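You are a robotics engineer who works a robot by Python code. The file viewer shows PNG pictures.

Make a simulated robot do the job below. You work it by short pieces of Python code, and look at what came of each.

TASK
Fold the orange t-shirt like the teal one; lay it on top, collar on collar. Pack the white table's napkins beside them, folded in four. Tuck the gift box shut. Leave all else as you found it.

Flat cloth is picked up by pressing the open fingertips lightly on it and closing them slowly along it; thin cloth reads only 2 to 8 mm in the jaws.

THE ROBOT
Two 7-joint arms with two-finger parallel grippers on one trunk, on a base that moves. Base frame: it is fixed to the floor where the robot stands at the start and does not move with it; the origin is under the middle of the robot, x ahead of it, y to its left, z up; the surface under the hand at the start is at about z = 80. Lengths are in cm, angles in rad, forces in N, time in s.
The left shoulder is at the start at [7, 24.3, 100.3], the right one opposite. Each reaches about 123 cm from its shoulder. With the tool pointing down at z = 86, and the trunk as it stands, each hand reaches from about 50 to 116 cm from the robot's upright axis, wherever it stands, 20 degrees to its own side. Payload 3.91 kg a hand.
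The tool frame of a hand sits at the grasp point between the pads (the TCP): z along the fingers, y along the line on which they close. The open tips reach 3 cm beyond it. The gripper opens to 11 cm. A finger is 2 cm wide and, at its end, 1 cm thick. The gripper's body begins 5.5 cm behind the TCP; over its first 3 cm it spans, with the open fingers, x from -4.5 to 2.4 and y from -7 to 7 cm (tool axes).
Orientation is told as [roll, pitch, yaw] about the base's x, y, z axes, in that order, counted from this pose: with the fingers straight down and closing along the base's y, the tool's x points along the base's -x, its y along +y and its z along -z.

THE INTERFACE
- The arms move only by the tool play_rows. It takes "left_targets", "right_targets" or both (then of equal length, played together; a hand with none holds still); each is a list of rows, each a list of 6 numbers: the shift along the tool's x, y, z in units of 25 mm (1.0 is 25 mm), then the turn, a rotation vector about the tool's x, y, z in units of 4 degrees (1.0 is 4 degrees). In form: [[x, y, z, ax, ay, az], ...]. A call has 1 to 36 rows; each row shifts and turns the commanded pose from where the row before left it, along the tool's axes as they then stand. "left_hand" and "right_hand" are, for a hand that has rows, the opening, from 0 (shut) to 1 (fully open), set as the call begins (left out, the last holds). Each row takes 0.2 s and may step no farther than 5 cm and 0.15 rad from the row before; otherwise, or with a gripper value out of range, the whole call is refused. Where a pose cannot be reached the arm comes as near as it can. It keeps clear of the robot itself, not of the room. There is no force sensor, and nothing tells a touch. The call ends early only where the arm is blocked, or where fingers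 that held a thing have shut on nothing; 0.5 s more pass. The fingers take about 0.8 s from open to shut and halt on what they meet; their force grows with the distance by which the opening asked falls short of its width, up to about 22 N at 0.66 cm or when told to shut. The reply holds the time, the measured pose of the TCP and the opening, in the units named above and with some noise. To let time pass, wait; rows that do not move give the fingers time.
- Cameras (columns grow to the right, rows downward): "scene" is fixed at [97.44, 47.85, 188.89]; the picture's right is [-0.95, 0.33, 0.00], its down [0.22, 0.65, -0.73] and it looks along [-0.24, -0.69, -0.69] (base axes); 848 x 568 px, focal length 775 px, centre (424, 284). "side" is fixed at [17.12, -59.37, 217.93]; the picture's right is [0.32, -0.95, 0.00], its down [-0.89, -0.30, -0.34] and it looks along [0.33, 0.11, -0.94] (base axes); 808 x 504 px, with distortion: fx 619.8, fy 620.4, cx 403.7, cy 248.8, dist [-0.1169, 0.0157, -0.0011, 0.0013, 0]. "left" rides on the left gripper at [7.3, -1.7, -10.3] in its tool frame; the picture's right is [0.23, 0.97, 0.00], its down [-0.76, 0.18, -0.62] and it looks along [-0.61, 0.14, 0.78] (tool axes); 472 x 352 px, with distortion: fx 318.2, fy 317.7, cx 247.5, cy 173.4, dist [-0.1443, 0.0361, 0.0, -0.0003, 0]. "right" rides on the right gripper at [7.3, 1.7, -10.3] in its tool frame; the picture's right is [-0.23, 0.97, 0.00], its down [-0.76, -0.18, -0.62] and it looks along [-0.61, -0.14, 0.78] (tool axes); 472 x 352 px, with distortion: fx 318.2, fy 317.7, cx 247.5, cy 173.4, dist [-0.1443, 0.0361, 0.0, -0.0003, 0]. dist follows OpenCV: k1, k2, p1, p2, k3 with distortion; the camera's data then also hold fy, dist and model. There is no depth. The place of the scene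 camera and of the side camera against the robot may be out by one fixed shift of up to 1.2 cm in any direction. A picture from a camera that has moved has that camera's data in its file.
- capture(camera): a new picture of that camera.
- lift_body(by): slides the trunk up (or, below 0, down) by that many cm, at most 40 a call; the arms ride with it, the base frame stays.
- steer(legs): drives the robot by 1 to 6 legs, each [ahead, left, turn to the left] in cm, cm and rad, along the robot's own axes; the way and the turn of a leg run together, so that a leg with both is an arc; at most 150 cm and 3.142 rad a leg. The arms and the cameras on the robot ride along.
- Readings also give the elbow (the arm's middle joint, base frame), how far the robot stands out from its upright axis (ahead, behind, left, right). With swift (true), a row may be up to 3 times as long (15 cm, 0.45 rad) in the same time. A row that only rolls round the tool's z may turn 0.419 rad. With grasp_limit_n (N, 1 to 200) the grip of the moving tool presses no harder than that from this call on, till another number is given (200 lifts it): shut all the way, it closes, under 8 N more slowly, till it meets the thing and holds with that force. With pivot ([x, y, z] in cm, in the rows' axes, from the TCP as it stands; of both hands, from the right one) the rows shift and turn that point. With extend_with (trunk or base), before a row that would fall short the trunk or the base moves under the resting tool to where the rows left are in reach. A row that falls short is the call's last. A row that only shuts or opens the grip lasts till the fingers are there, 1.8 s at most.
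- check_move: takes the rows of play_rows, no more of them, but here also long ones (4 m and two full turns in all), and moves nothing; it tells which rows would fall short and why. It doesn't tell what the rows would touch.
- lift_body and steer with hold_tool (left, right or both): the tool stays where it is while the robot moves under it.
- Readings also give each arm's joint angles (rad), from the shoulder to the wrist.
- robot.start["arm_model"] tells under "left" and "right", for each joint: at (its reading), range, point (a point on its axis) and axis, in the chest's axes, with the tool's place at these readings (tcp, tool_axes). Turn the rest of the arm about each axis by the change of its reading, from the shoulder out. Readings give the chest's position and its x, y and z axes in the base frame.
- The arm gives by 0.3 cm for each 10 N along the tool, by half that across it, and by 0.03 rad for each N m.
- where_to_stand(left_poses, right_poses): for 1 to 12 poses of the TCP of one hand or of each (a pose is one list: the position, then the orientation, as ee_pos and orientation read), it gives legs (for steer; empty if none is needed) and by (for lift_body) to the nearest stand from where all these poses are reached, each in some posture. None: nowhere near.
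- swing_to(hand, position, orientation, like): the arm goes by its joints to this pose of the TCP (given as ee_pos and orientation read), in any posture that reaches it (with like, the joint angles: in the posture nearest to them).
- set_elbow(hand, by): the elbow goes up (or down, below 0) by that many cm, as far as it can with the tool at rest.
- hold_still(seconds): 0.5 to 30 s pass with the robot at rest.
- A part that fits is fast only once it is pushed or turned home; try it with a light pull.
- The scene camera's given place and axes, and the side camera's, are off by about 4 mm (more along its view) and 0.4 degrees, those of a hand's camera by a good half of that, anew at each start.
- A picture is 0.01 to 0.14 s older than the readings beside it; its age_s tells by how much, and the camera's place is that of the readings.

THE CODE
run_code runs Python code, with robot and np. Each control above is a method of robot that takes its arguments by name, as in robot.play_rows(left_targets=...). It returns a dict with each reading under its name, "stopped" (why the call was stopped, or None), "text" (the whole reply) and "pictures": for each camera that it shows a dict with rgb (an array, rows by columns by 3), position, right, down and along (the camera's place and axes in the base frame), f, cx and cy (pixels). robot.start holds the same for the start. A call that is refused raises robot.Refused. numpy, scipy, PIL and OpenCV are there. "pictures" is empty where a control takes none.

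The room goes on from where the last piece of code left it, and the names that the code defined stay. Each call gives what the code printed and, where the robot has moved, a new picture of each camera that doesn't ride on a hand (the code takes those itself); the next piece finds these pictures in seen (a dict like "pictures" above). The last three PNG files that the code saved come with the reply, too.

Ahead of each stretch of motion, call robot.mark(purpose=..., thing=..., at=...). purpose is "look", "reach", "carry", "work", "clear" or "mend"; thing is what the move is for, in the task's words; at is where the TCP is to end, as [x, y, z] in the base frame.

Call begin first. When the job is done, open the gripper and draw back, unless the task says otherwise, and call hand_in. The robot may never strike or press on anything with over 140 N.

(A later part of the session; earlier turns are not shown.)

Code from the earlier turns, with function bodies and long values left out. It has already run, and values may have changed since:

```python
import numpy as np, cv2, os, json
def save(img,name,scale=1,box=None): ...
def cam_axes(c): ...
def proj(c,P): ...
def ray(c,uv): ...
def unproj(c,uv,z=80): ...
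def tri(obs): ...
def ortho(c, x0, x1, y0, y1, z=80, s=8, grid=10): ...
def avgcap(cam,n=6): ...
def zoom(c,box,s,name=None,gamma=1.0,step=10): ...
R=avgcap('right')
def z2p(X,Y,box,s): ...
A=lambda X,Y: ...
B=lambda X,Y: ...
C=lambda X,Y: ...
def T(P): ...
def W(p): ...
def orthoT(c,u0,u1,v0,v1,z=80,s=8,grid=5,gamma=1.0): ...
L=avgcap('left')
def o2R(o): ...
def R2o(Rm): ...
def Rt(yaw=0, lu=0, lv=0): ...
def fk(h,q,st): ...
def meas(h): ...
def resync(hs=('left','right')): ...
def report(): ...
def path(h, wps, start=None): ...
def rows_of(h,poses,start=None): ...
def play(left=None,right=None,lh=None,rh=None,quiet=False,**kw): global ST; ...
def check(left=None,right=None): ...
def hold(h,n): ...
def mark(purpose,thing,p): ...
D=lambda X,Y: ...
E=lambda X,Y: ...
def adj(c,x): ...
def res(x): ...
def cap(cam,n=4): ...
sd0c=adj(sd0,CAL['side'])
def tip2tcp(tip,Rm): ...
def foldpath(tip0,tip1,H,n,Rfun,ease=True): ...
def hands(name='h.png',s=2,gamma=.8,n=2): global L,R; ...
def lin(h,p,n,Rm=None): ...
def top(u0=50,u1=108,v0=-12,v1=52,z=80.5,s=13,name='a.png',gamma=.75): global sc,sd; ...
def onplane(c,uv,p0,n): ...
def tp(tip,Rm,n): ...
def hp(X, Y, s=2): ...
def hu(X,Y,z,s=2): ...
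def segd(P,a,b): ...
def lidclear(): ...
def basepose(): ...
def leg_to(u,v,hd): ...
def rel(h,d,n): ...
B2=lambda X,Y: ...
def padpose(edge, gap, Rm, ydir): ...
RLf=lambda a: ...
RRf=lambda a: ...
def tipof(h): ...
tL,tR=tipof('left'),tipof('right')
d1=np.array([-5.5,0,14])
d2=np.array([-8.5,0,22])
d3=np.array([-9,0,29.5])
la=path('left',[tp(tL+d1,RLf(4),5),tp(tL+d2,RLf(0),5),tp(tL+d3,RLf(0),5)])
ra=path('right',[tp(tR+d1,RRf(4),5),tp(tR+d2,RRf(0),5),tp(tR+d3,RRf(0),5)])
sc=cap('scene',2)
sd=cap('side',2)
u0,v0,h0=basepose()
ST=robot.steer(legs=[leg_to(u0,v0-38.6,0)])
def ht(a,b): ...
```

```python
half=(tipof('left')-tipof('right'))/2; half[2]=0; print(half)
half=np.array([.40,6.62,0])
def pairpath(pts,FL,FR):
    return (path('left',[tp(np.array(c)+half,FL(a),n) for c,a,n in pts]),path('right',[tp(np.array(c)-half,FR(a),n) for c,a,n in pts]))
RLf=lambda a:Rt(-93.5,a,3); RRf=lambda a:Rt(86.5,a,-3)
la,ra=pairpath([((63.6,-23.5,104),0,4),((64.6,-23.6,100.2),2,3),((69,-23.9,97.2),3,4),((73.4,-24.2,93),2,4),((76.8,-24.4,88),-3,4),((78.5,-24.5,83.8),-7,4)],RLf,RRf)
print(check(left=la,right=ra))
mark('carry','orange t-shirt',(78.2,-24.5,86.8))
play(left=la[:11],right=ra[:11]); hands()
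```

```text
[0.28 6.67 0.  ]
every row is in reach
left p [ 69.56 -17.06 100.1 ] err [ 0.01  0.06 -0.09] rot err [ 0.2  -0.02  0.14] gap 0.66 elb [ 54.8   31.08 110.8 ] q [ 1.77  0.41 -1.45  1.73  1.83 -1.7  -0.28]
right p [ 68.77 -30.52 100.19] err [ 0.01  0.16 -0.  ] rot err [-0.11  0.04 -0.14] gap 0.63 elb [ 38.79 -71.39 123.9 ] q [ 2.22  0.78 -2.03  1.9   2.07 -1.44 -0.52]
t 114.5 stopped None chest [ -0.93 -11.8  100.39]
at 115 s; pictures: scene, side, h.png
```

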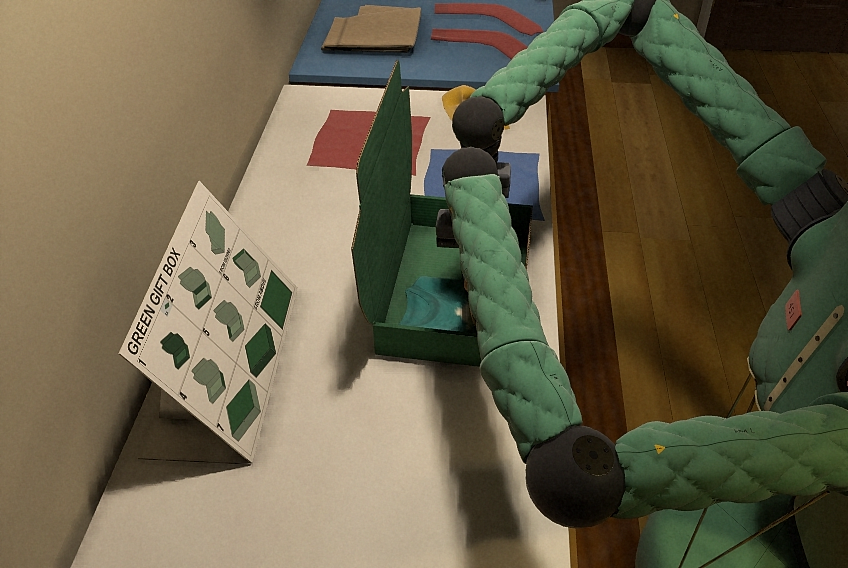

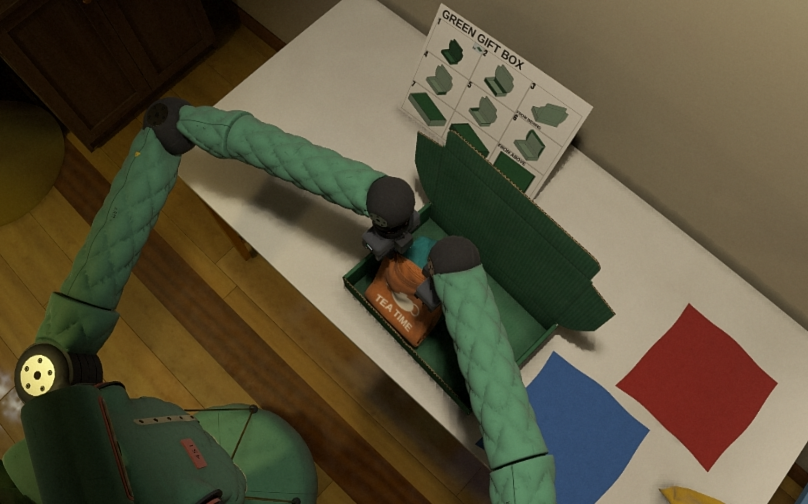

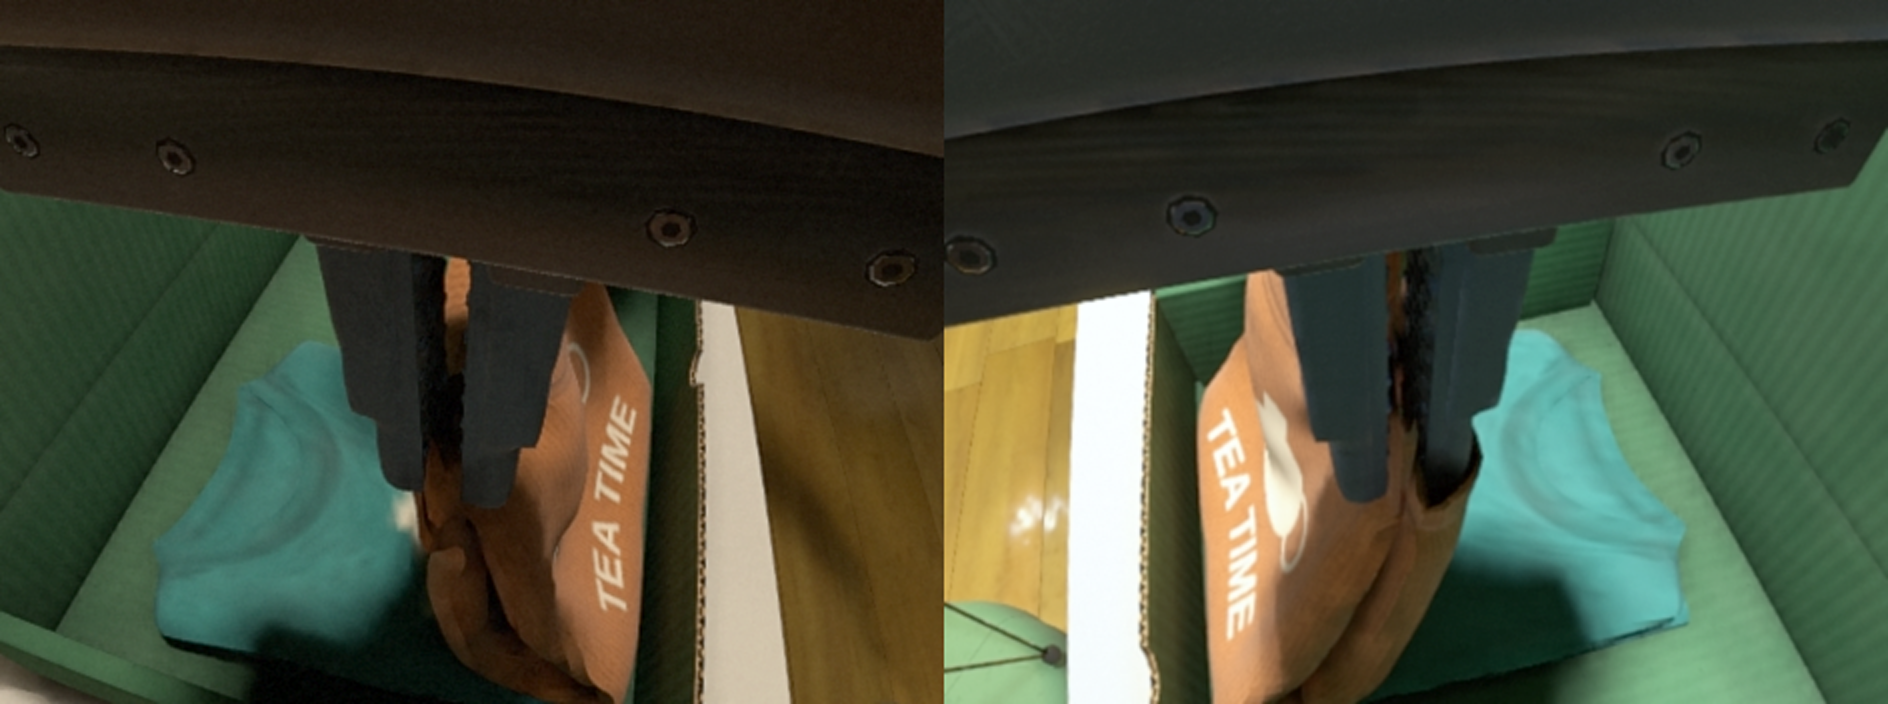

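```python
play(left=la[11:],right=ra[11:]); hands(); top(52,92,-44,-4,z=83.5,s=20)
```

```text
left p [ 78.52 -17.61  86.86] err [-0.02  0.12  0.09] rot err [-0.14 -0.04 -0.02] gap 0.66 elb [ 56.09  29.9  104.8 ] q [ 1.65  0.38 -1.57  1.64  1.54 -1.51 -0.38]
right p [ 77.71 -31.18  86.85] err [-0.02  0.1   0.08] rot err [ 0.2  -0.02  0.32] gap 0.63 elb [ 43.44 -69.54 119.  ] q [ 2.07  0.73 -2.12  1.83  1.8  -1.18 -0.53]
t 119.0 stopped None chest [ -0.94 -11.79 100.43]
at 121 s; pictures: scene, side, h.png, a.png
```

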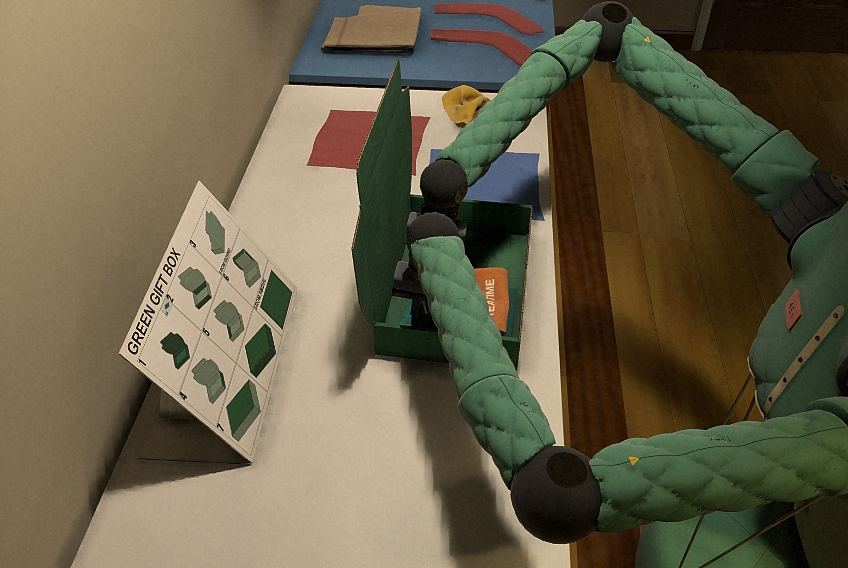

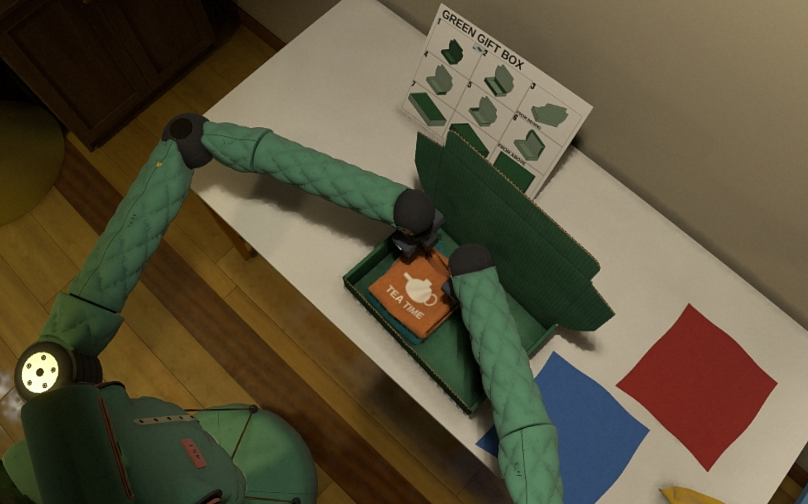

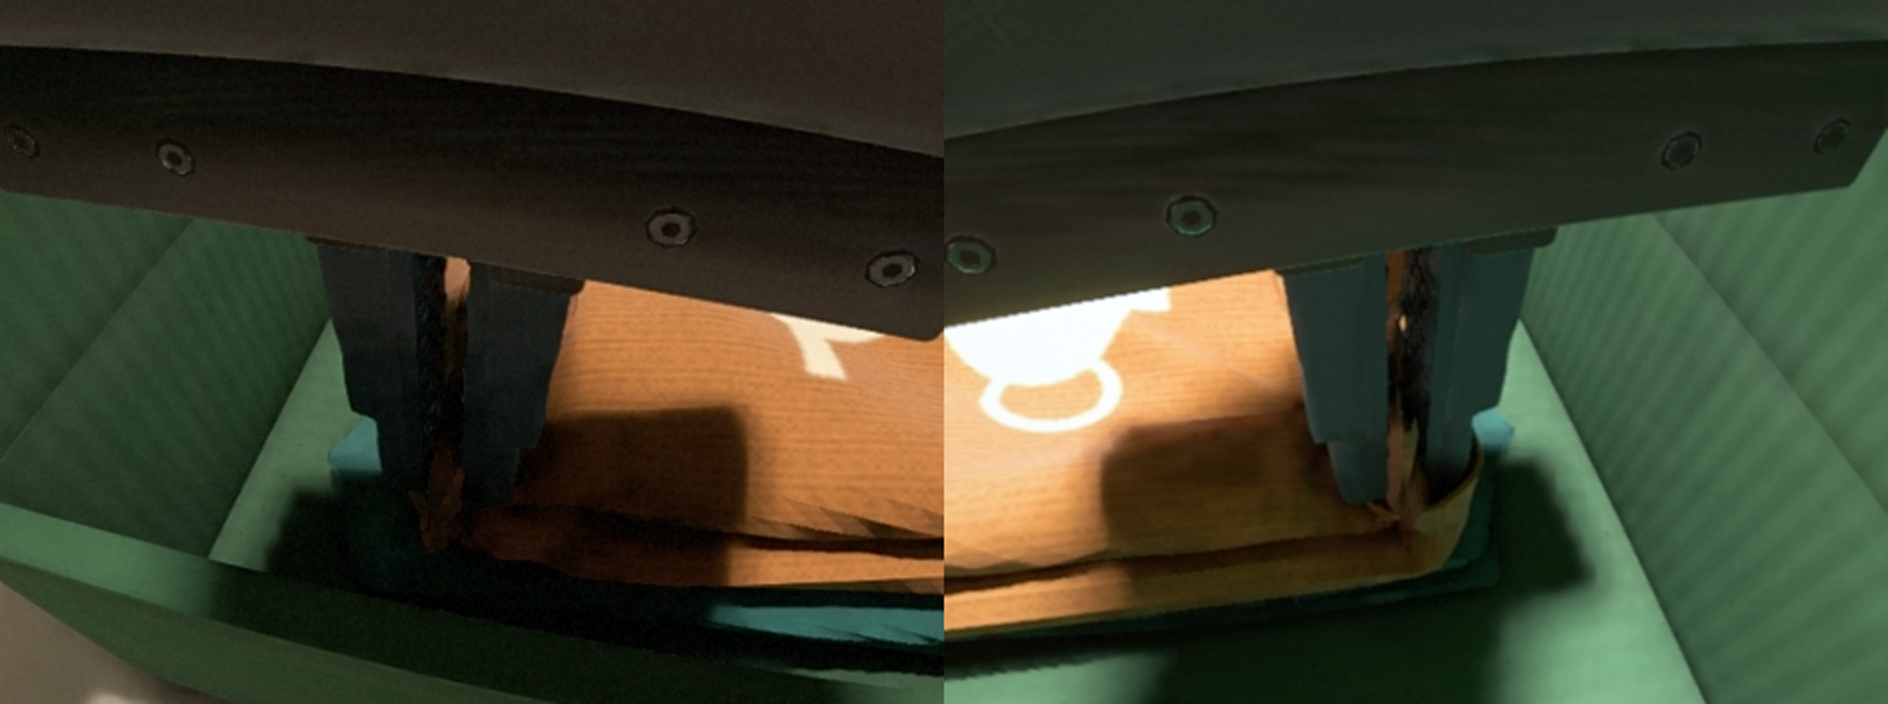

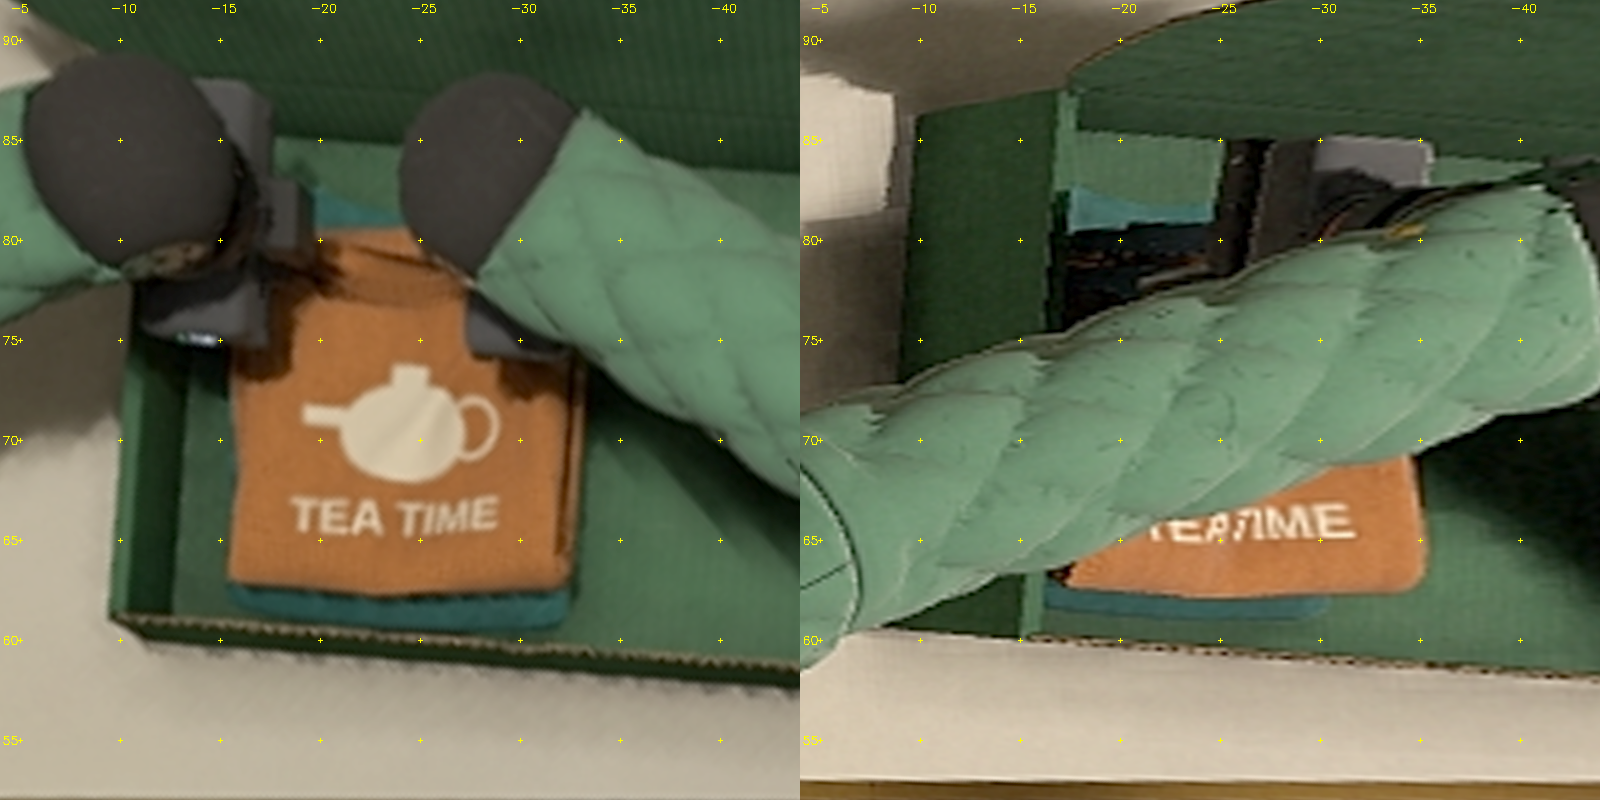

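```python
mark('clear','orange t-shirt',(70,-24.5,98))
la,ra=pairpath([((78.8,-24.5,83.5),-8,2),((79.9,-24.55,83.7),-10,2),((81.0,-24.6,84.2),-18,3),((82.0,-24.7,84.8),-26,3),((81.5,-24.7,87.5),-24,2),((78,-24.5,93),-14,3),((72,-24.5,96),-4,3)],RLf,RRf)
print(check(left=la,right=ra))
play(left=la,right=ra,lh=3.3,rh=3.3,grasp_limit_n=200); hands(); top(52,92,-44,-4,z=83.5,s=20)
```

```text
every row is in reach
left p [ 72.05 -17.62  99.09] err [-0.15  0.1   0.1 ] rot err [-0.18 -0.11  0.04] gap 3.23 elb [ 54.92  30.8  110.7 ] q [ 1.76  0.4  -1.47  1.73  1.71 -1.65 -0.29]
right p [ 71.36 -31.13  99.12] err [-0.03  0.15  0.13] rot err [-0.14  0.04 -0.1 ] gap 3.27 elb [ 38.61 -71.48 123.9 ] q [ 2.23  0.78 -2.06  1.91  1.96 -1.35 -0.51]
t 125.9 stopped None chest [ -0.95 -11.82 100.41]
at 126 s; pictures: scene, side, h.png, a.png
```

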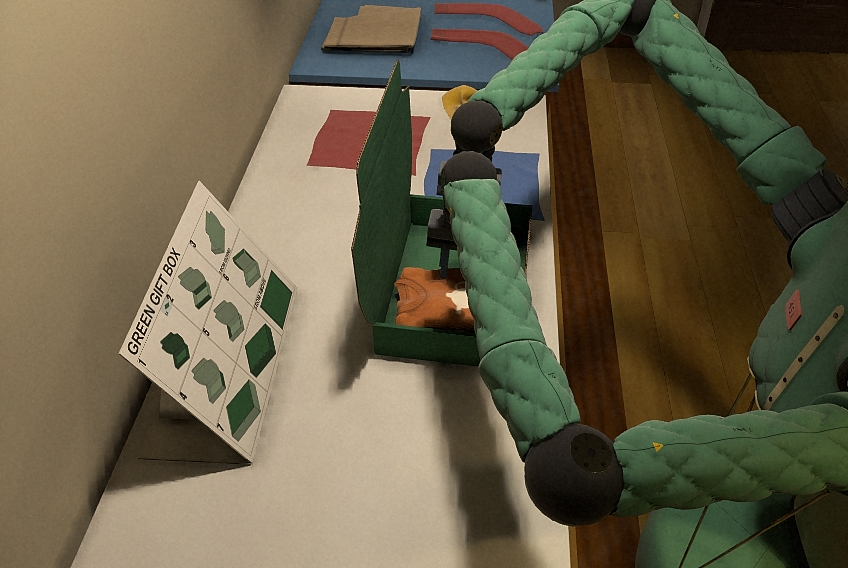

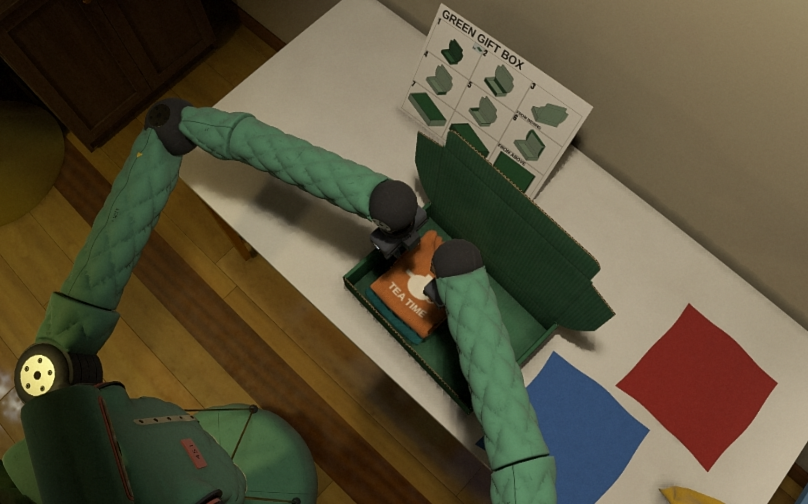

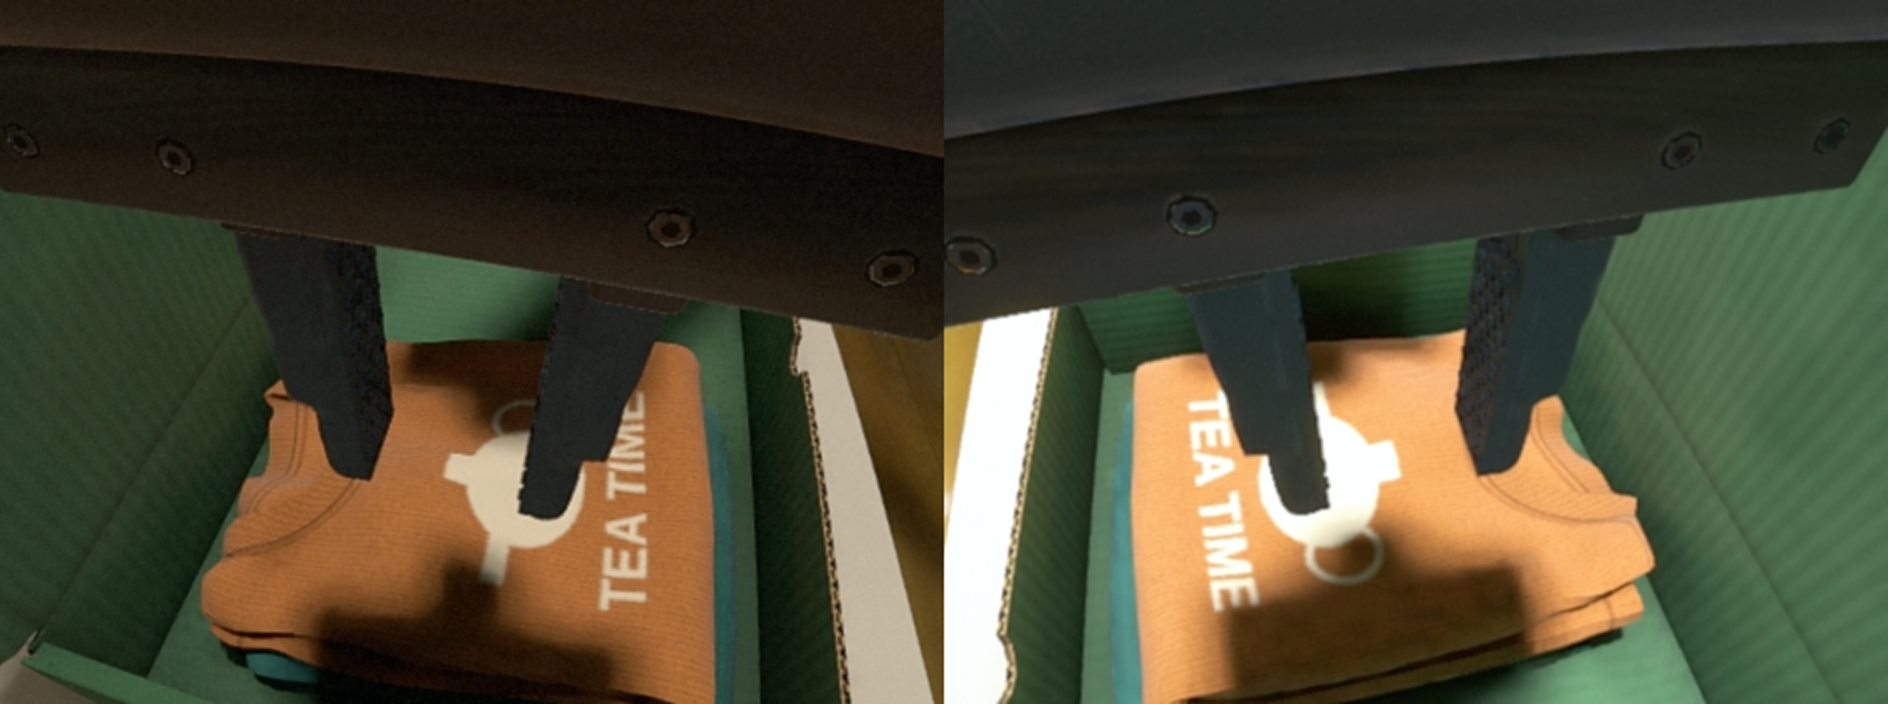

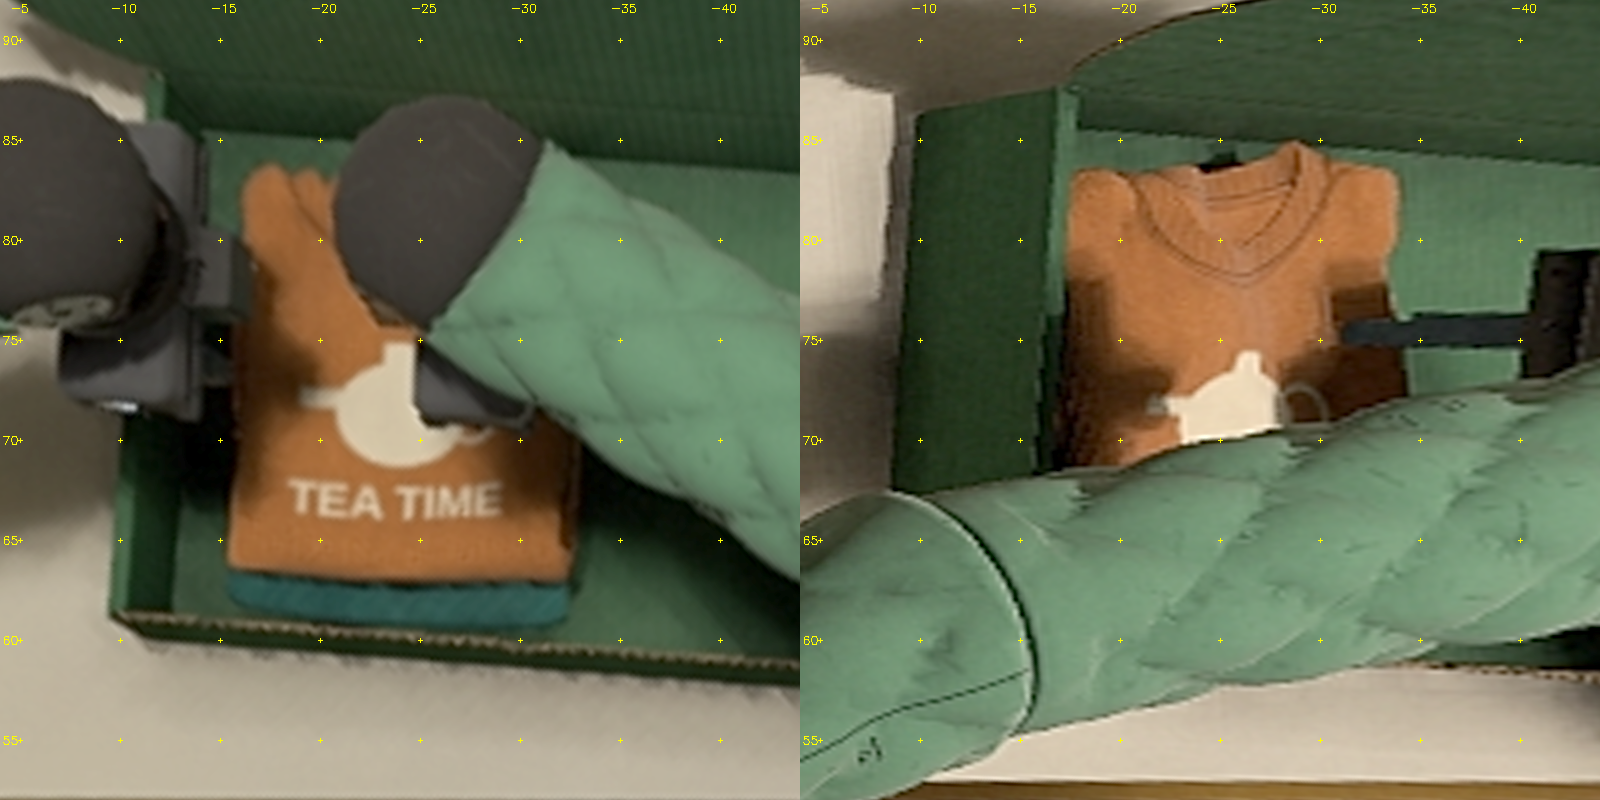

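```python
print('R tip',ht((265,397),(1636,497)),'lid of pot',ht((445,483),(1394,441)),ht((449,453),(1400,478)))
print('T of TEA',ht((600,609),(1188,400)), 'neck bottom',hu(365,465,84.2),hu(1478,470,84.2))
save(np.hstack([orthoT(L,58,88,-38,-10,z=83.8,s=26,grid=2,gamma=.7),orthoT(R,58,88,-38,-10,z=83.8,s=26,grid=2,gamma=.9)]),'c.png')
save(np.vstack([orthoT(sd0c,48,125,-135,-40,z=80.1,s=11,gamma=.7)]),'a.png')
save(np.vstack([orthoT(sc,48,125,-135,-40,z=80.1,s=11,gamma=.7)]),'b.png')
```

```text
R tip (array([ 85.06, -28.44,  83.28]), array([0.22, 0.22])) lid of pot (array([ 74.37, -23.47,  85.14]), array([0.29, 0.29])) (array([ 74.32, -25.2 ,  84.79]), array([0.1, 0.1]))
T of TEA (array([ 66.63, -18.79,  85.08]), array([0.75, 0.75])) neck bottom [ 78.06 -24.41  84.2 ] [ 78.16 -25.4   84.2 ]
at 126 s; pictures: c.png, a.png, b.png
```

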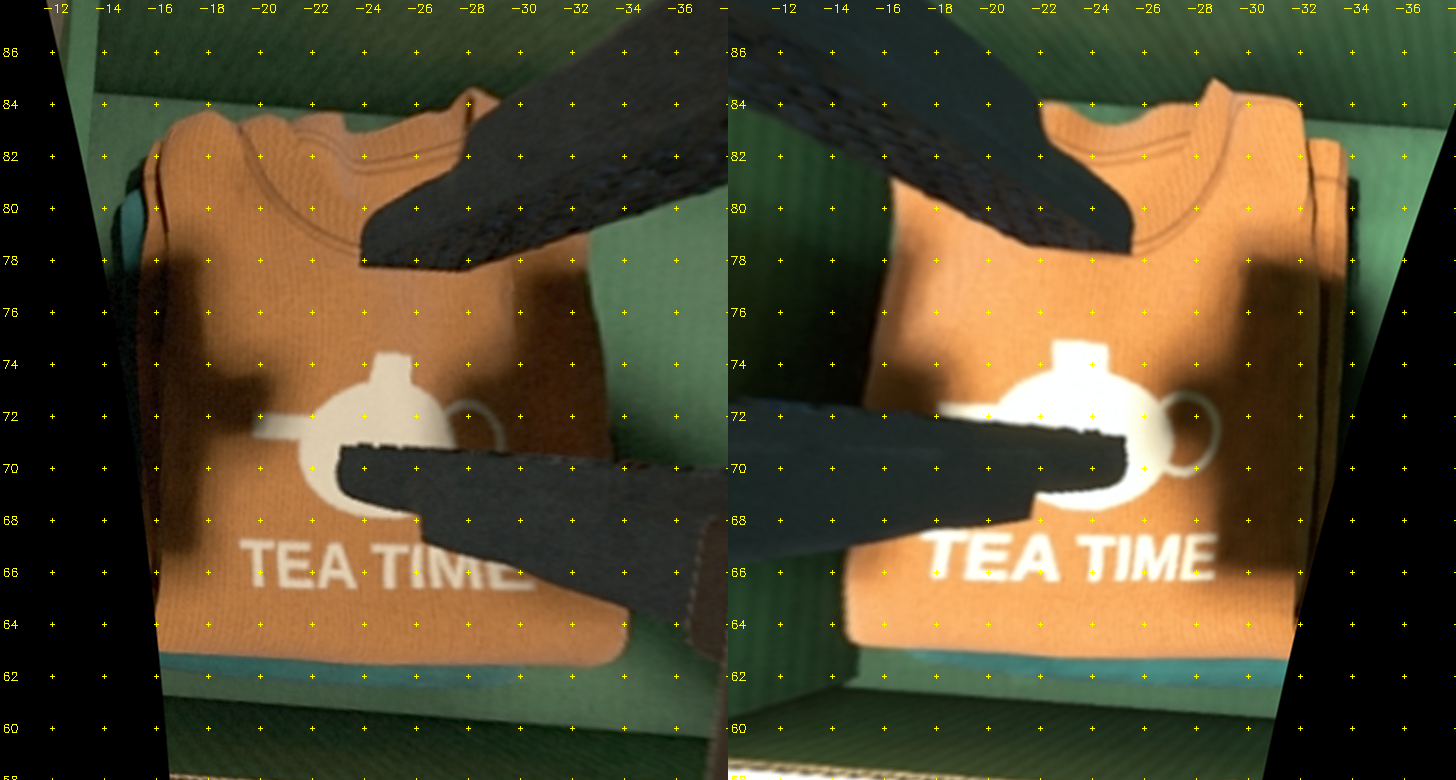

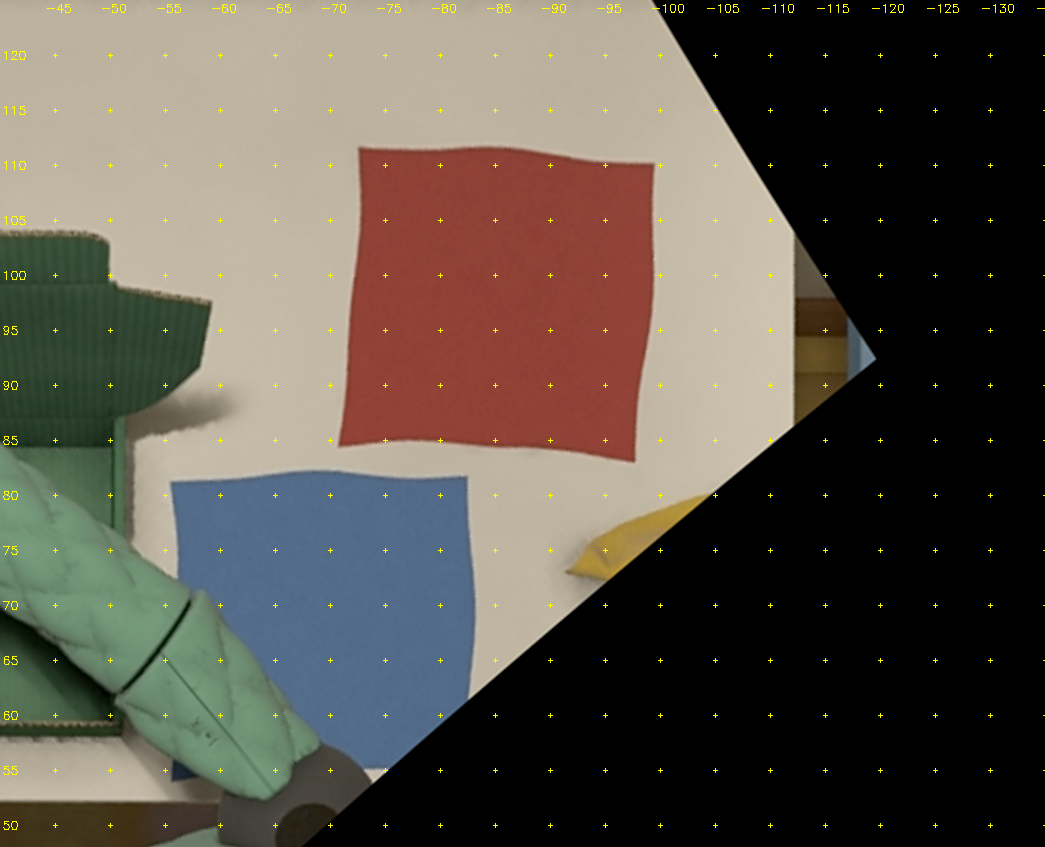

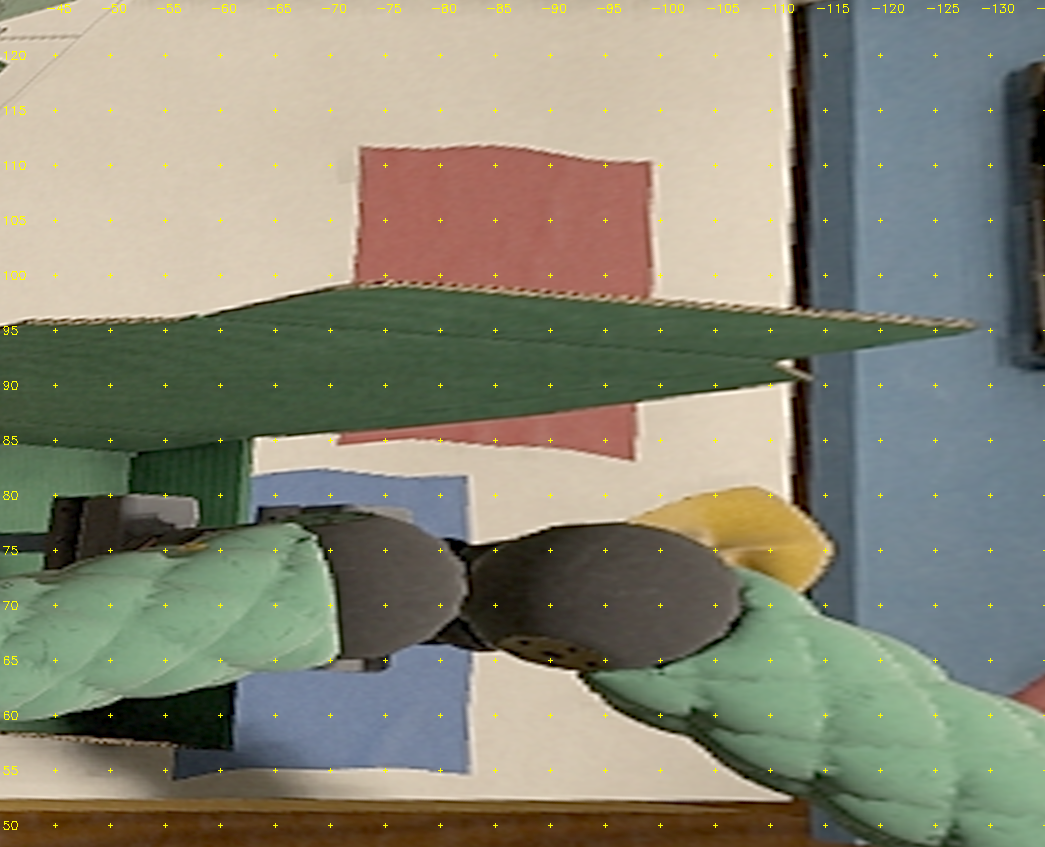

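```python
LID=np.array([[84.0+(v+52)*0.068+(z-88)*0.055,v,z] for v,z in [(-13,88),(-8.8,93.5),(-7.1,99.7),(-7.2,105),(-7.2,111),(-14.3,114.5),(-15,121.4),(-50.6,120),(-51.3,114),(-54.3,112.5),(-58,111),(-58.1,105),(-58.1,99.2),(-56,93.4),(-54,89.8)]+[(v,z) for v in range(-14,-53,-3) for z in range(88,122,3)]])
mark('reach','blue napkin',(68,-69,88))
ST=robot.steer(legs=[leg_to(-2,-66,0)]); print(ST['stopped'],basepose()); resync(); report()
hands()
la=path('left',[tp((62,-68,92),Rt(-50),7),tp((56.8,-69,85),Rt(0),8)])
ra=path('right',[tp((77,-80,92),Rt(46),7),tp((79.3,-69,85),Rt(0),8)])
print(check(left=la,right=ra))
save(np.hstack([orthoT(L,52,112,-114,-52,z=80.1,s=14,gamma=.7),orthoT(R,52,112,-114,-52,z=80.1,s=14,gamma=.9)]),'c.png')
Lprev,Rprev=L,R
```

```text
None (np.float64(-2.274782300758488), np.float64(-66.06703236474418), np.float64(-0.009120979521360872))
left p [ 71.77 -73.18  99.05] err [0. 0. 0.] rot err [0. 0. 0.] gap 3.23 elb [ 55.45 -24.46 110.7 ] q [ 1.76  0.4  -1.47  1.73  1.71 -1.65 -0.29]
right p [ 70.78 -86.69  99.05] err [0. 0. 0.] rot err [0. 0. 0.] gap 3.27 elb [  37.49 -126.49  123.9 ] q [ 2.23  0.79 -2.06  1.91  1.96 -1.35 -0.51]
t 129.8 stopped None chest [ -1.14 -66.18 100.41]
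every row is in reach
at 130 s; pictures: scene, side, h.png, c.png
```

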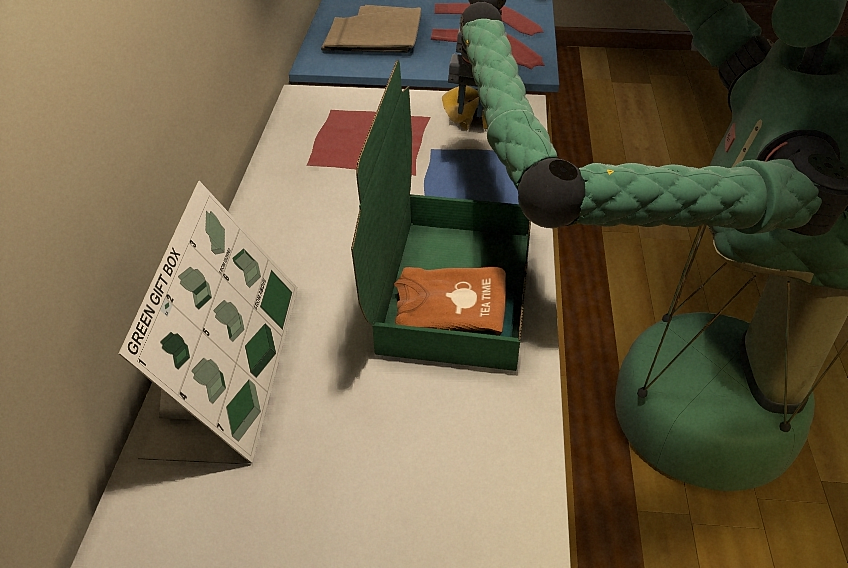

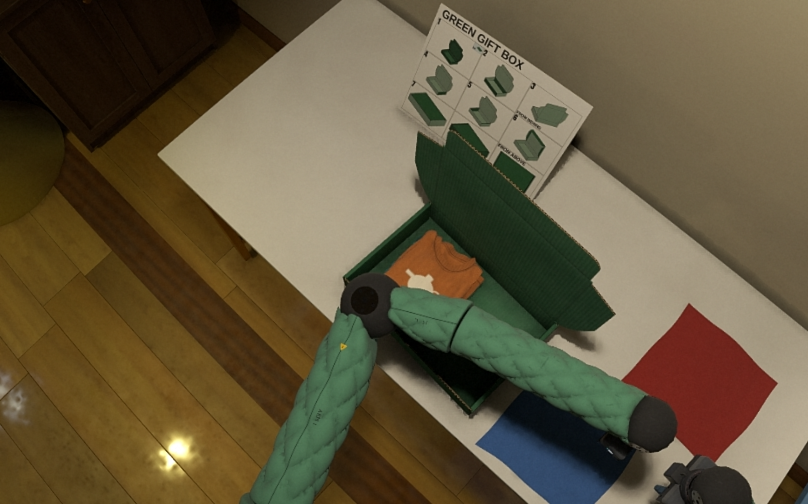

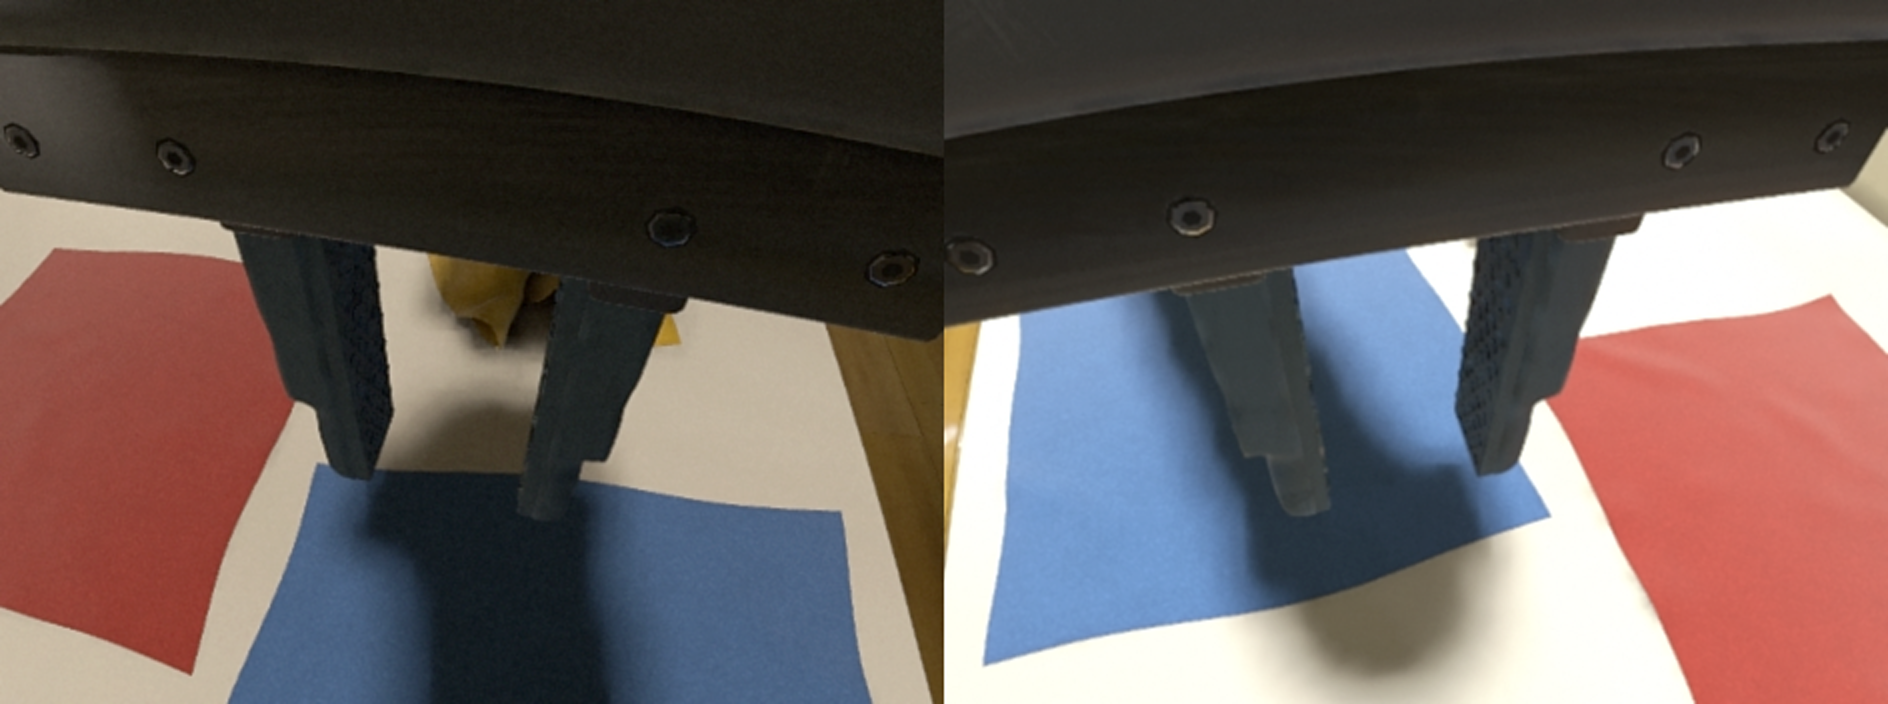

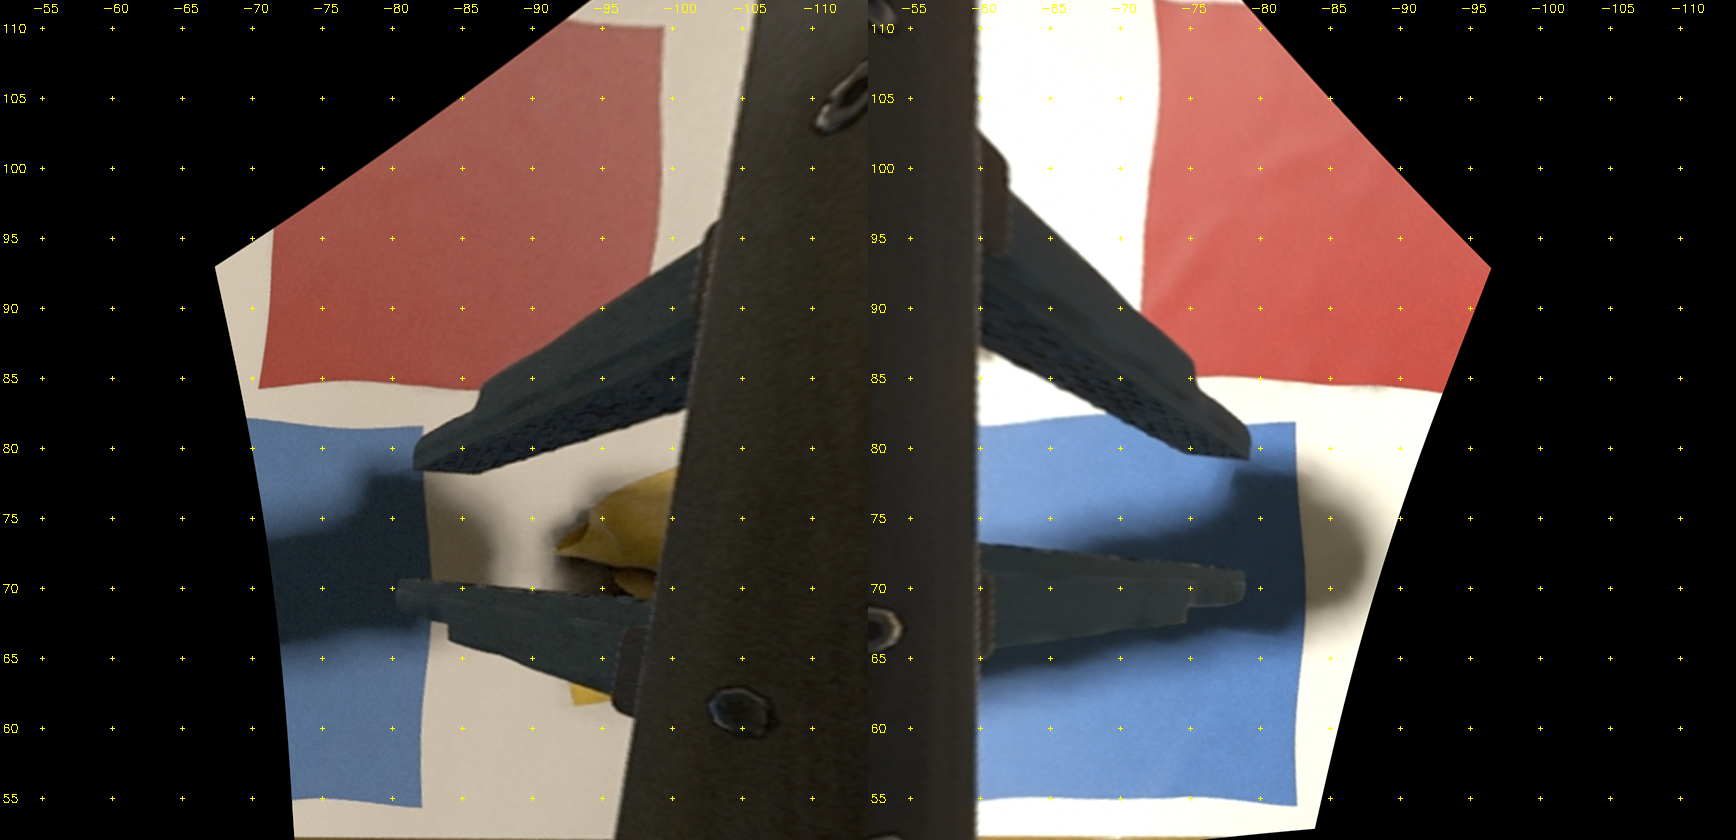

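```python
la=path('left',[tp((62,-68,92),Rt(-52),7),tp((57.4,-69.1,84),Rt(0),8),tp((57.4,-69.1,80.6),Rt(0),3),tp((57.4,-69.1,79.88),Rt(0),2)])
ra=path('right',[tp((77.5,-81,92),Rt(46),7),tp((79.8,-69.1,84),Rt(0),8),tp((79.8,-69.1,80.6),Rt(0),3),tp((79.8,-69.1,79.88),Rt(0),2)])
txt=check(left=la,right=ra); print(txt)
if txt.startswith('every'):
    mark('reach','blue napkin',ra[-1][0])
    play(left=la,right=ra,lh=3.2,rh=3.2); lidclear(); hands()
```

```text
every row is in reach
left p [ 57.41 -68.94  83.08] err [0.01 0.16 0.2 ] rot err [-0.11  0.   -0.12] gap 3.17 elb [ 53.94 -19.11 106.5 ] q [ 1.7   0.51 -1.66  2.1   1.64 -1.49  1.59]
right p [ 79.77 -68.86  83.13] err [-0.03  0.24  0.25] rot err [0.11 0.   0.28] gap 2.97 elb [  51.56 -106.21  122.4 ] q [ 2.05  0.35 -2.2   1.62  2.03 -1.13  1.01]
t 134.5 stopped None chest [ -1.18 -65.91 100.44]
left wrist [ 57.41 -68.9  102.08] forearm axis to lid 27.7
right wrist [ 79.77 -68.89 102.13] forearm axis to lid 12.0
at 135 s; pictures: scene, side, h.png
```

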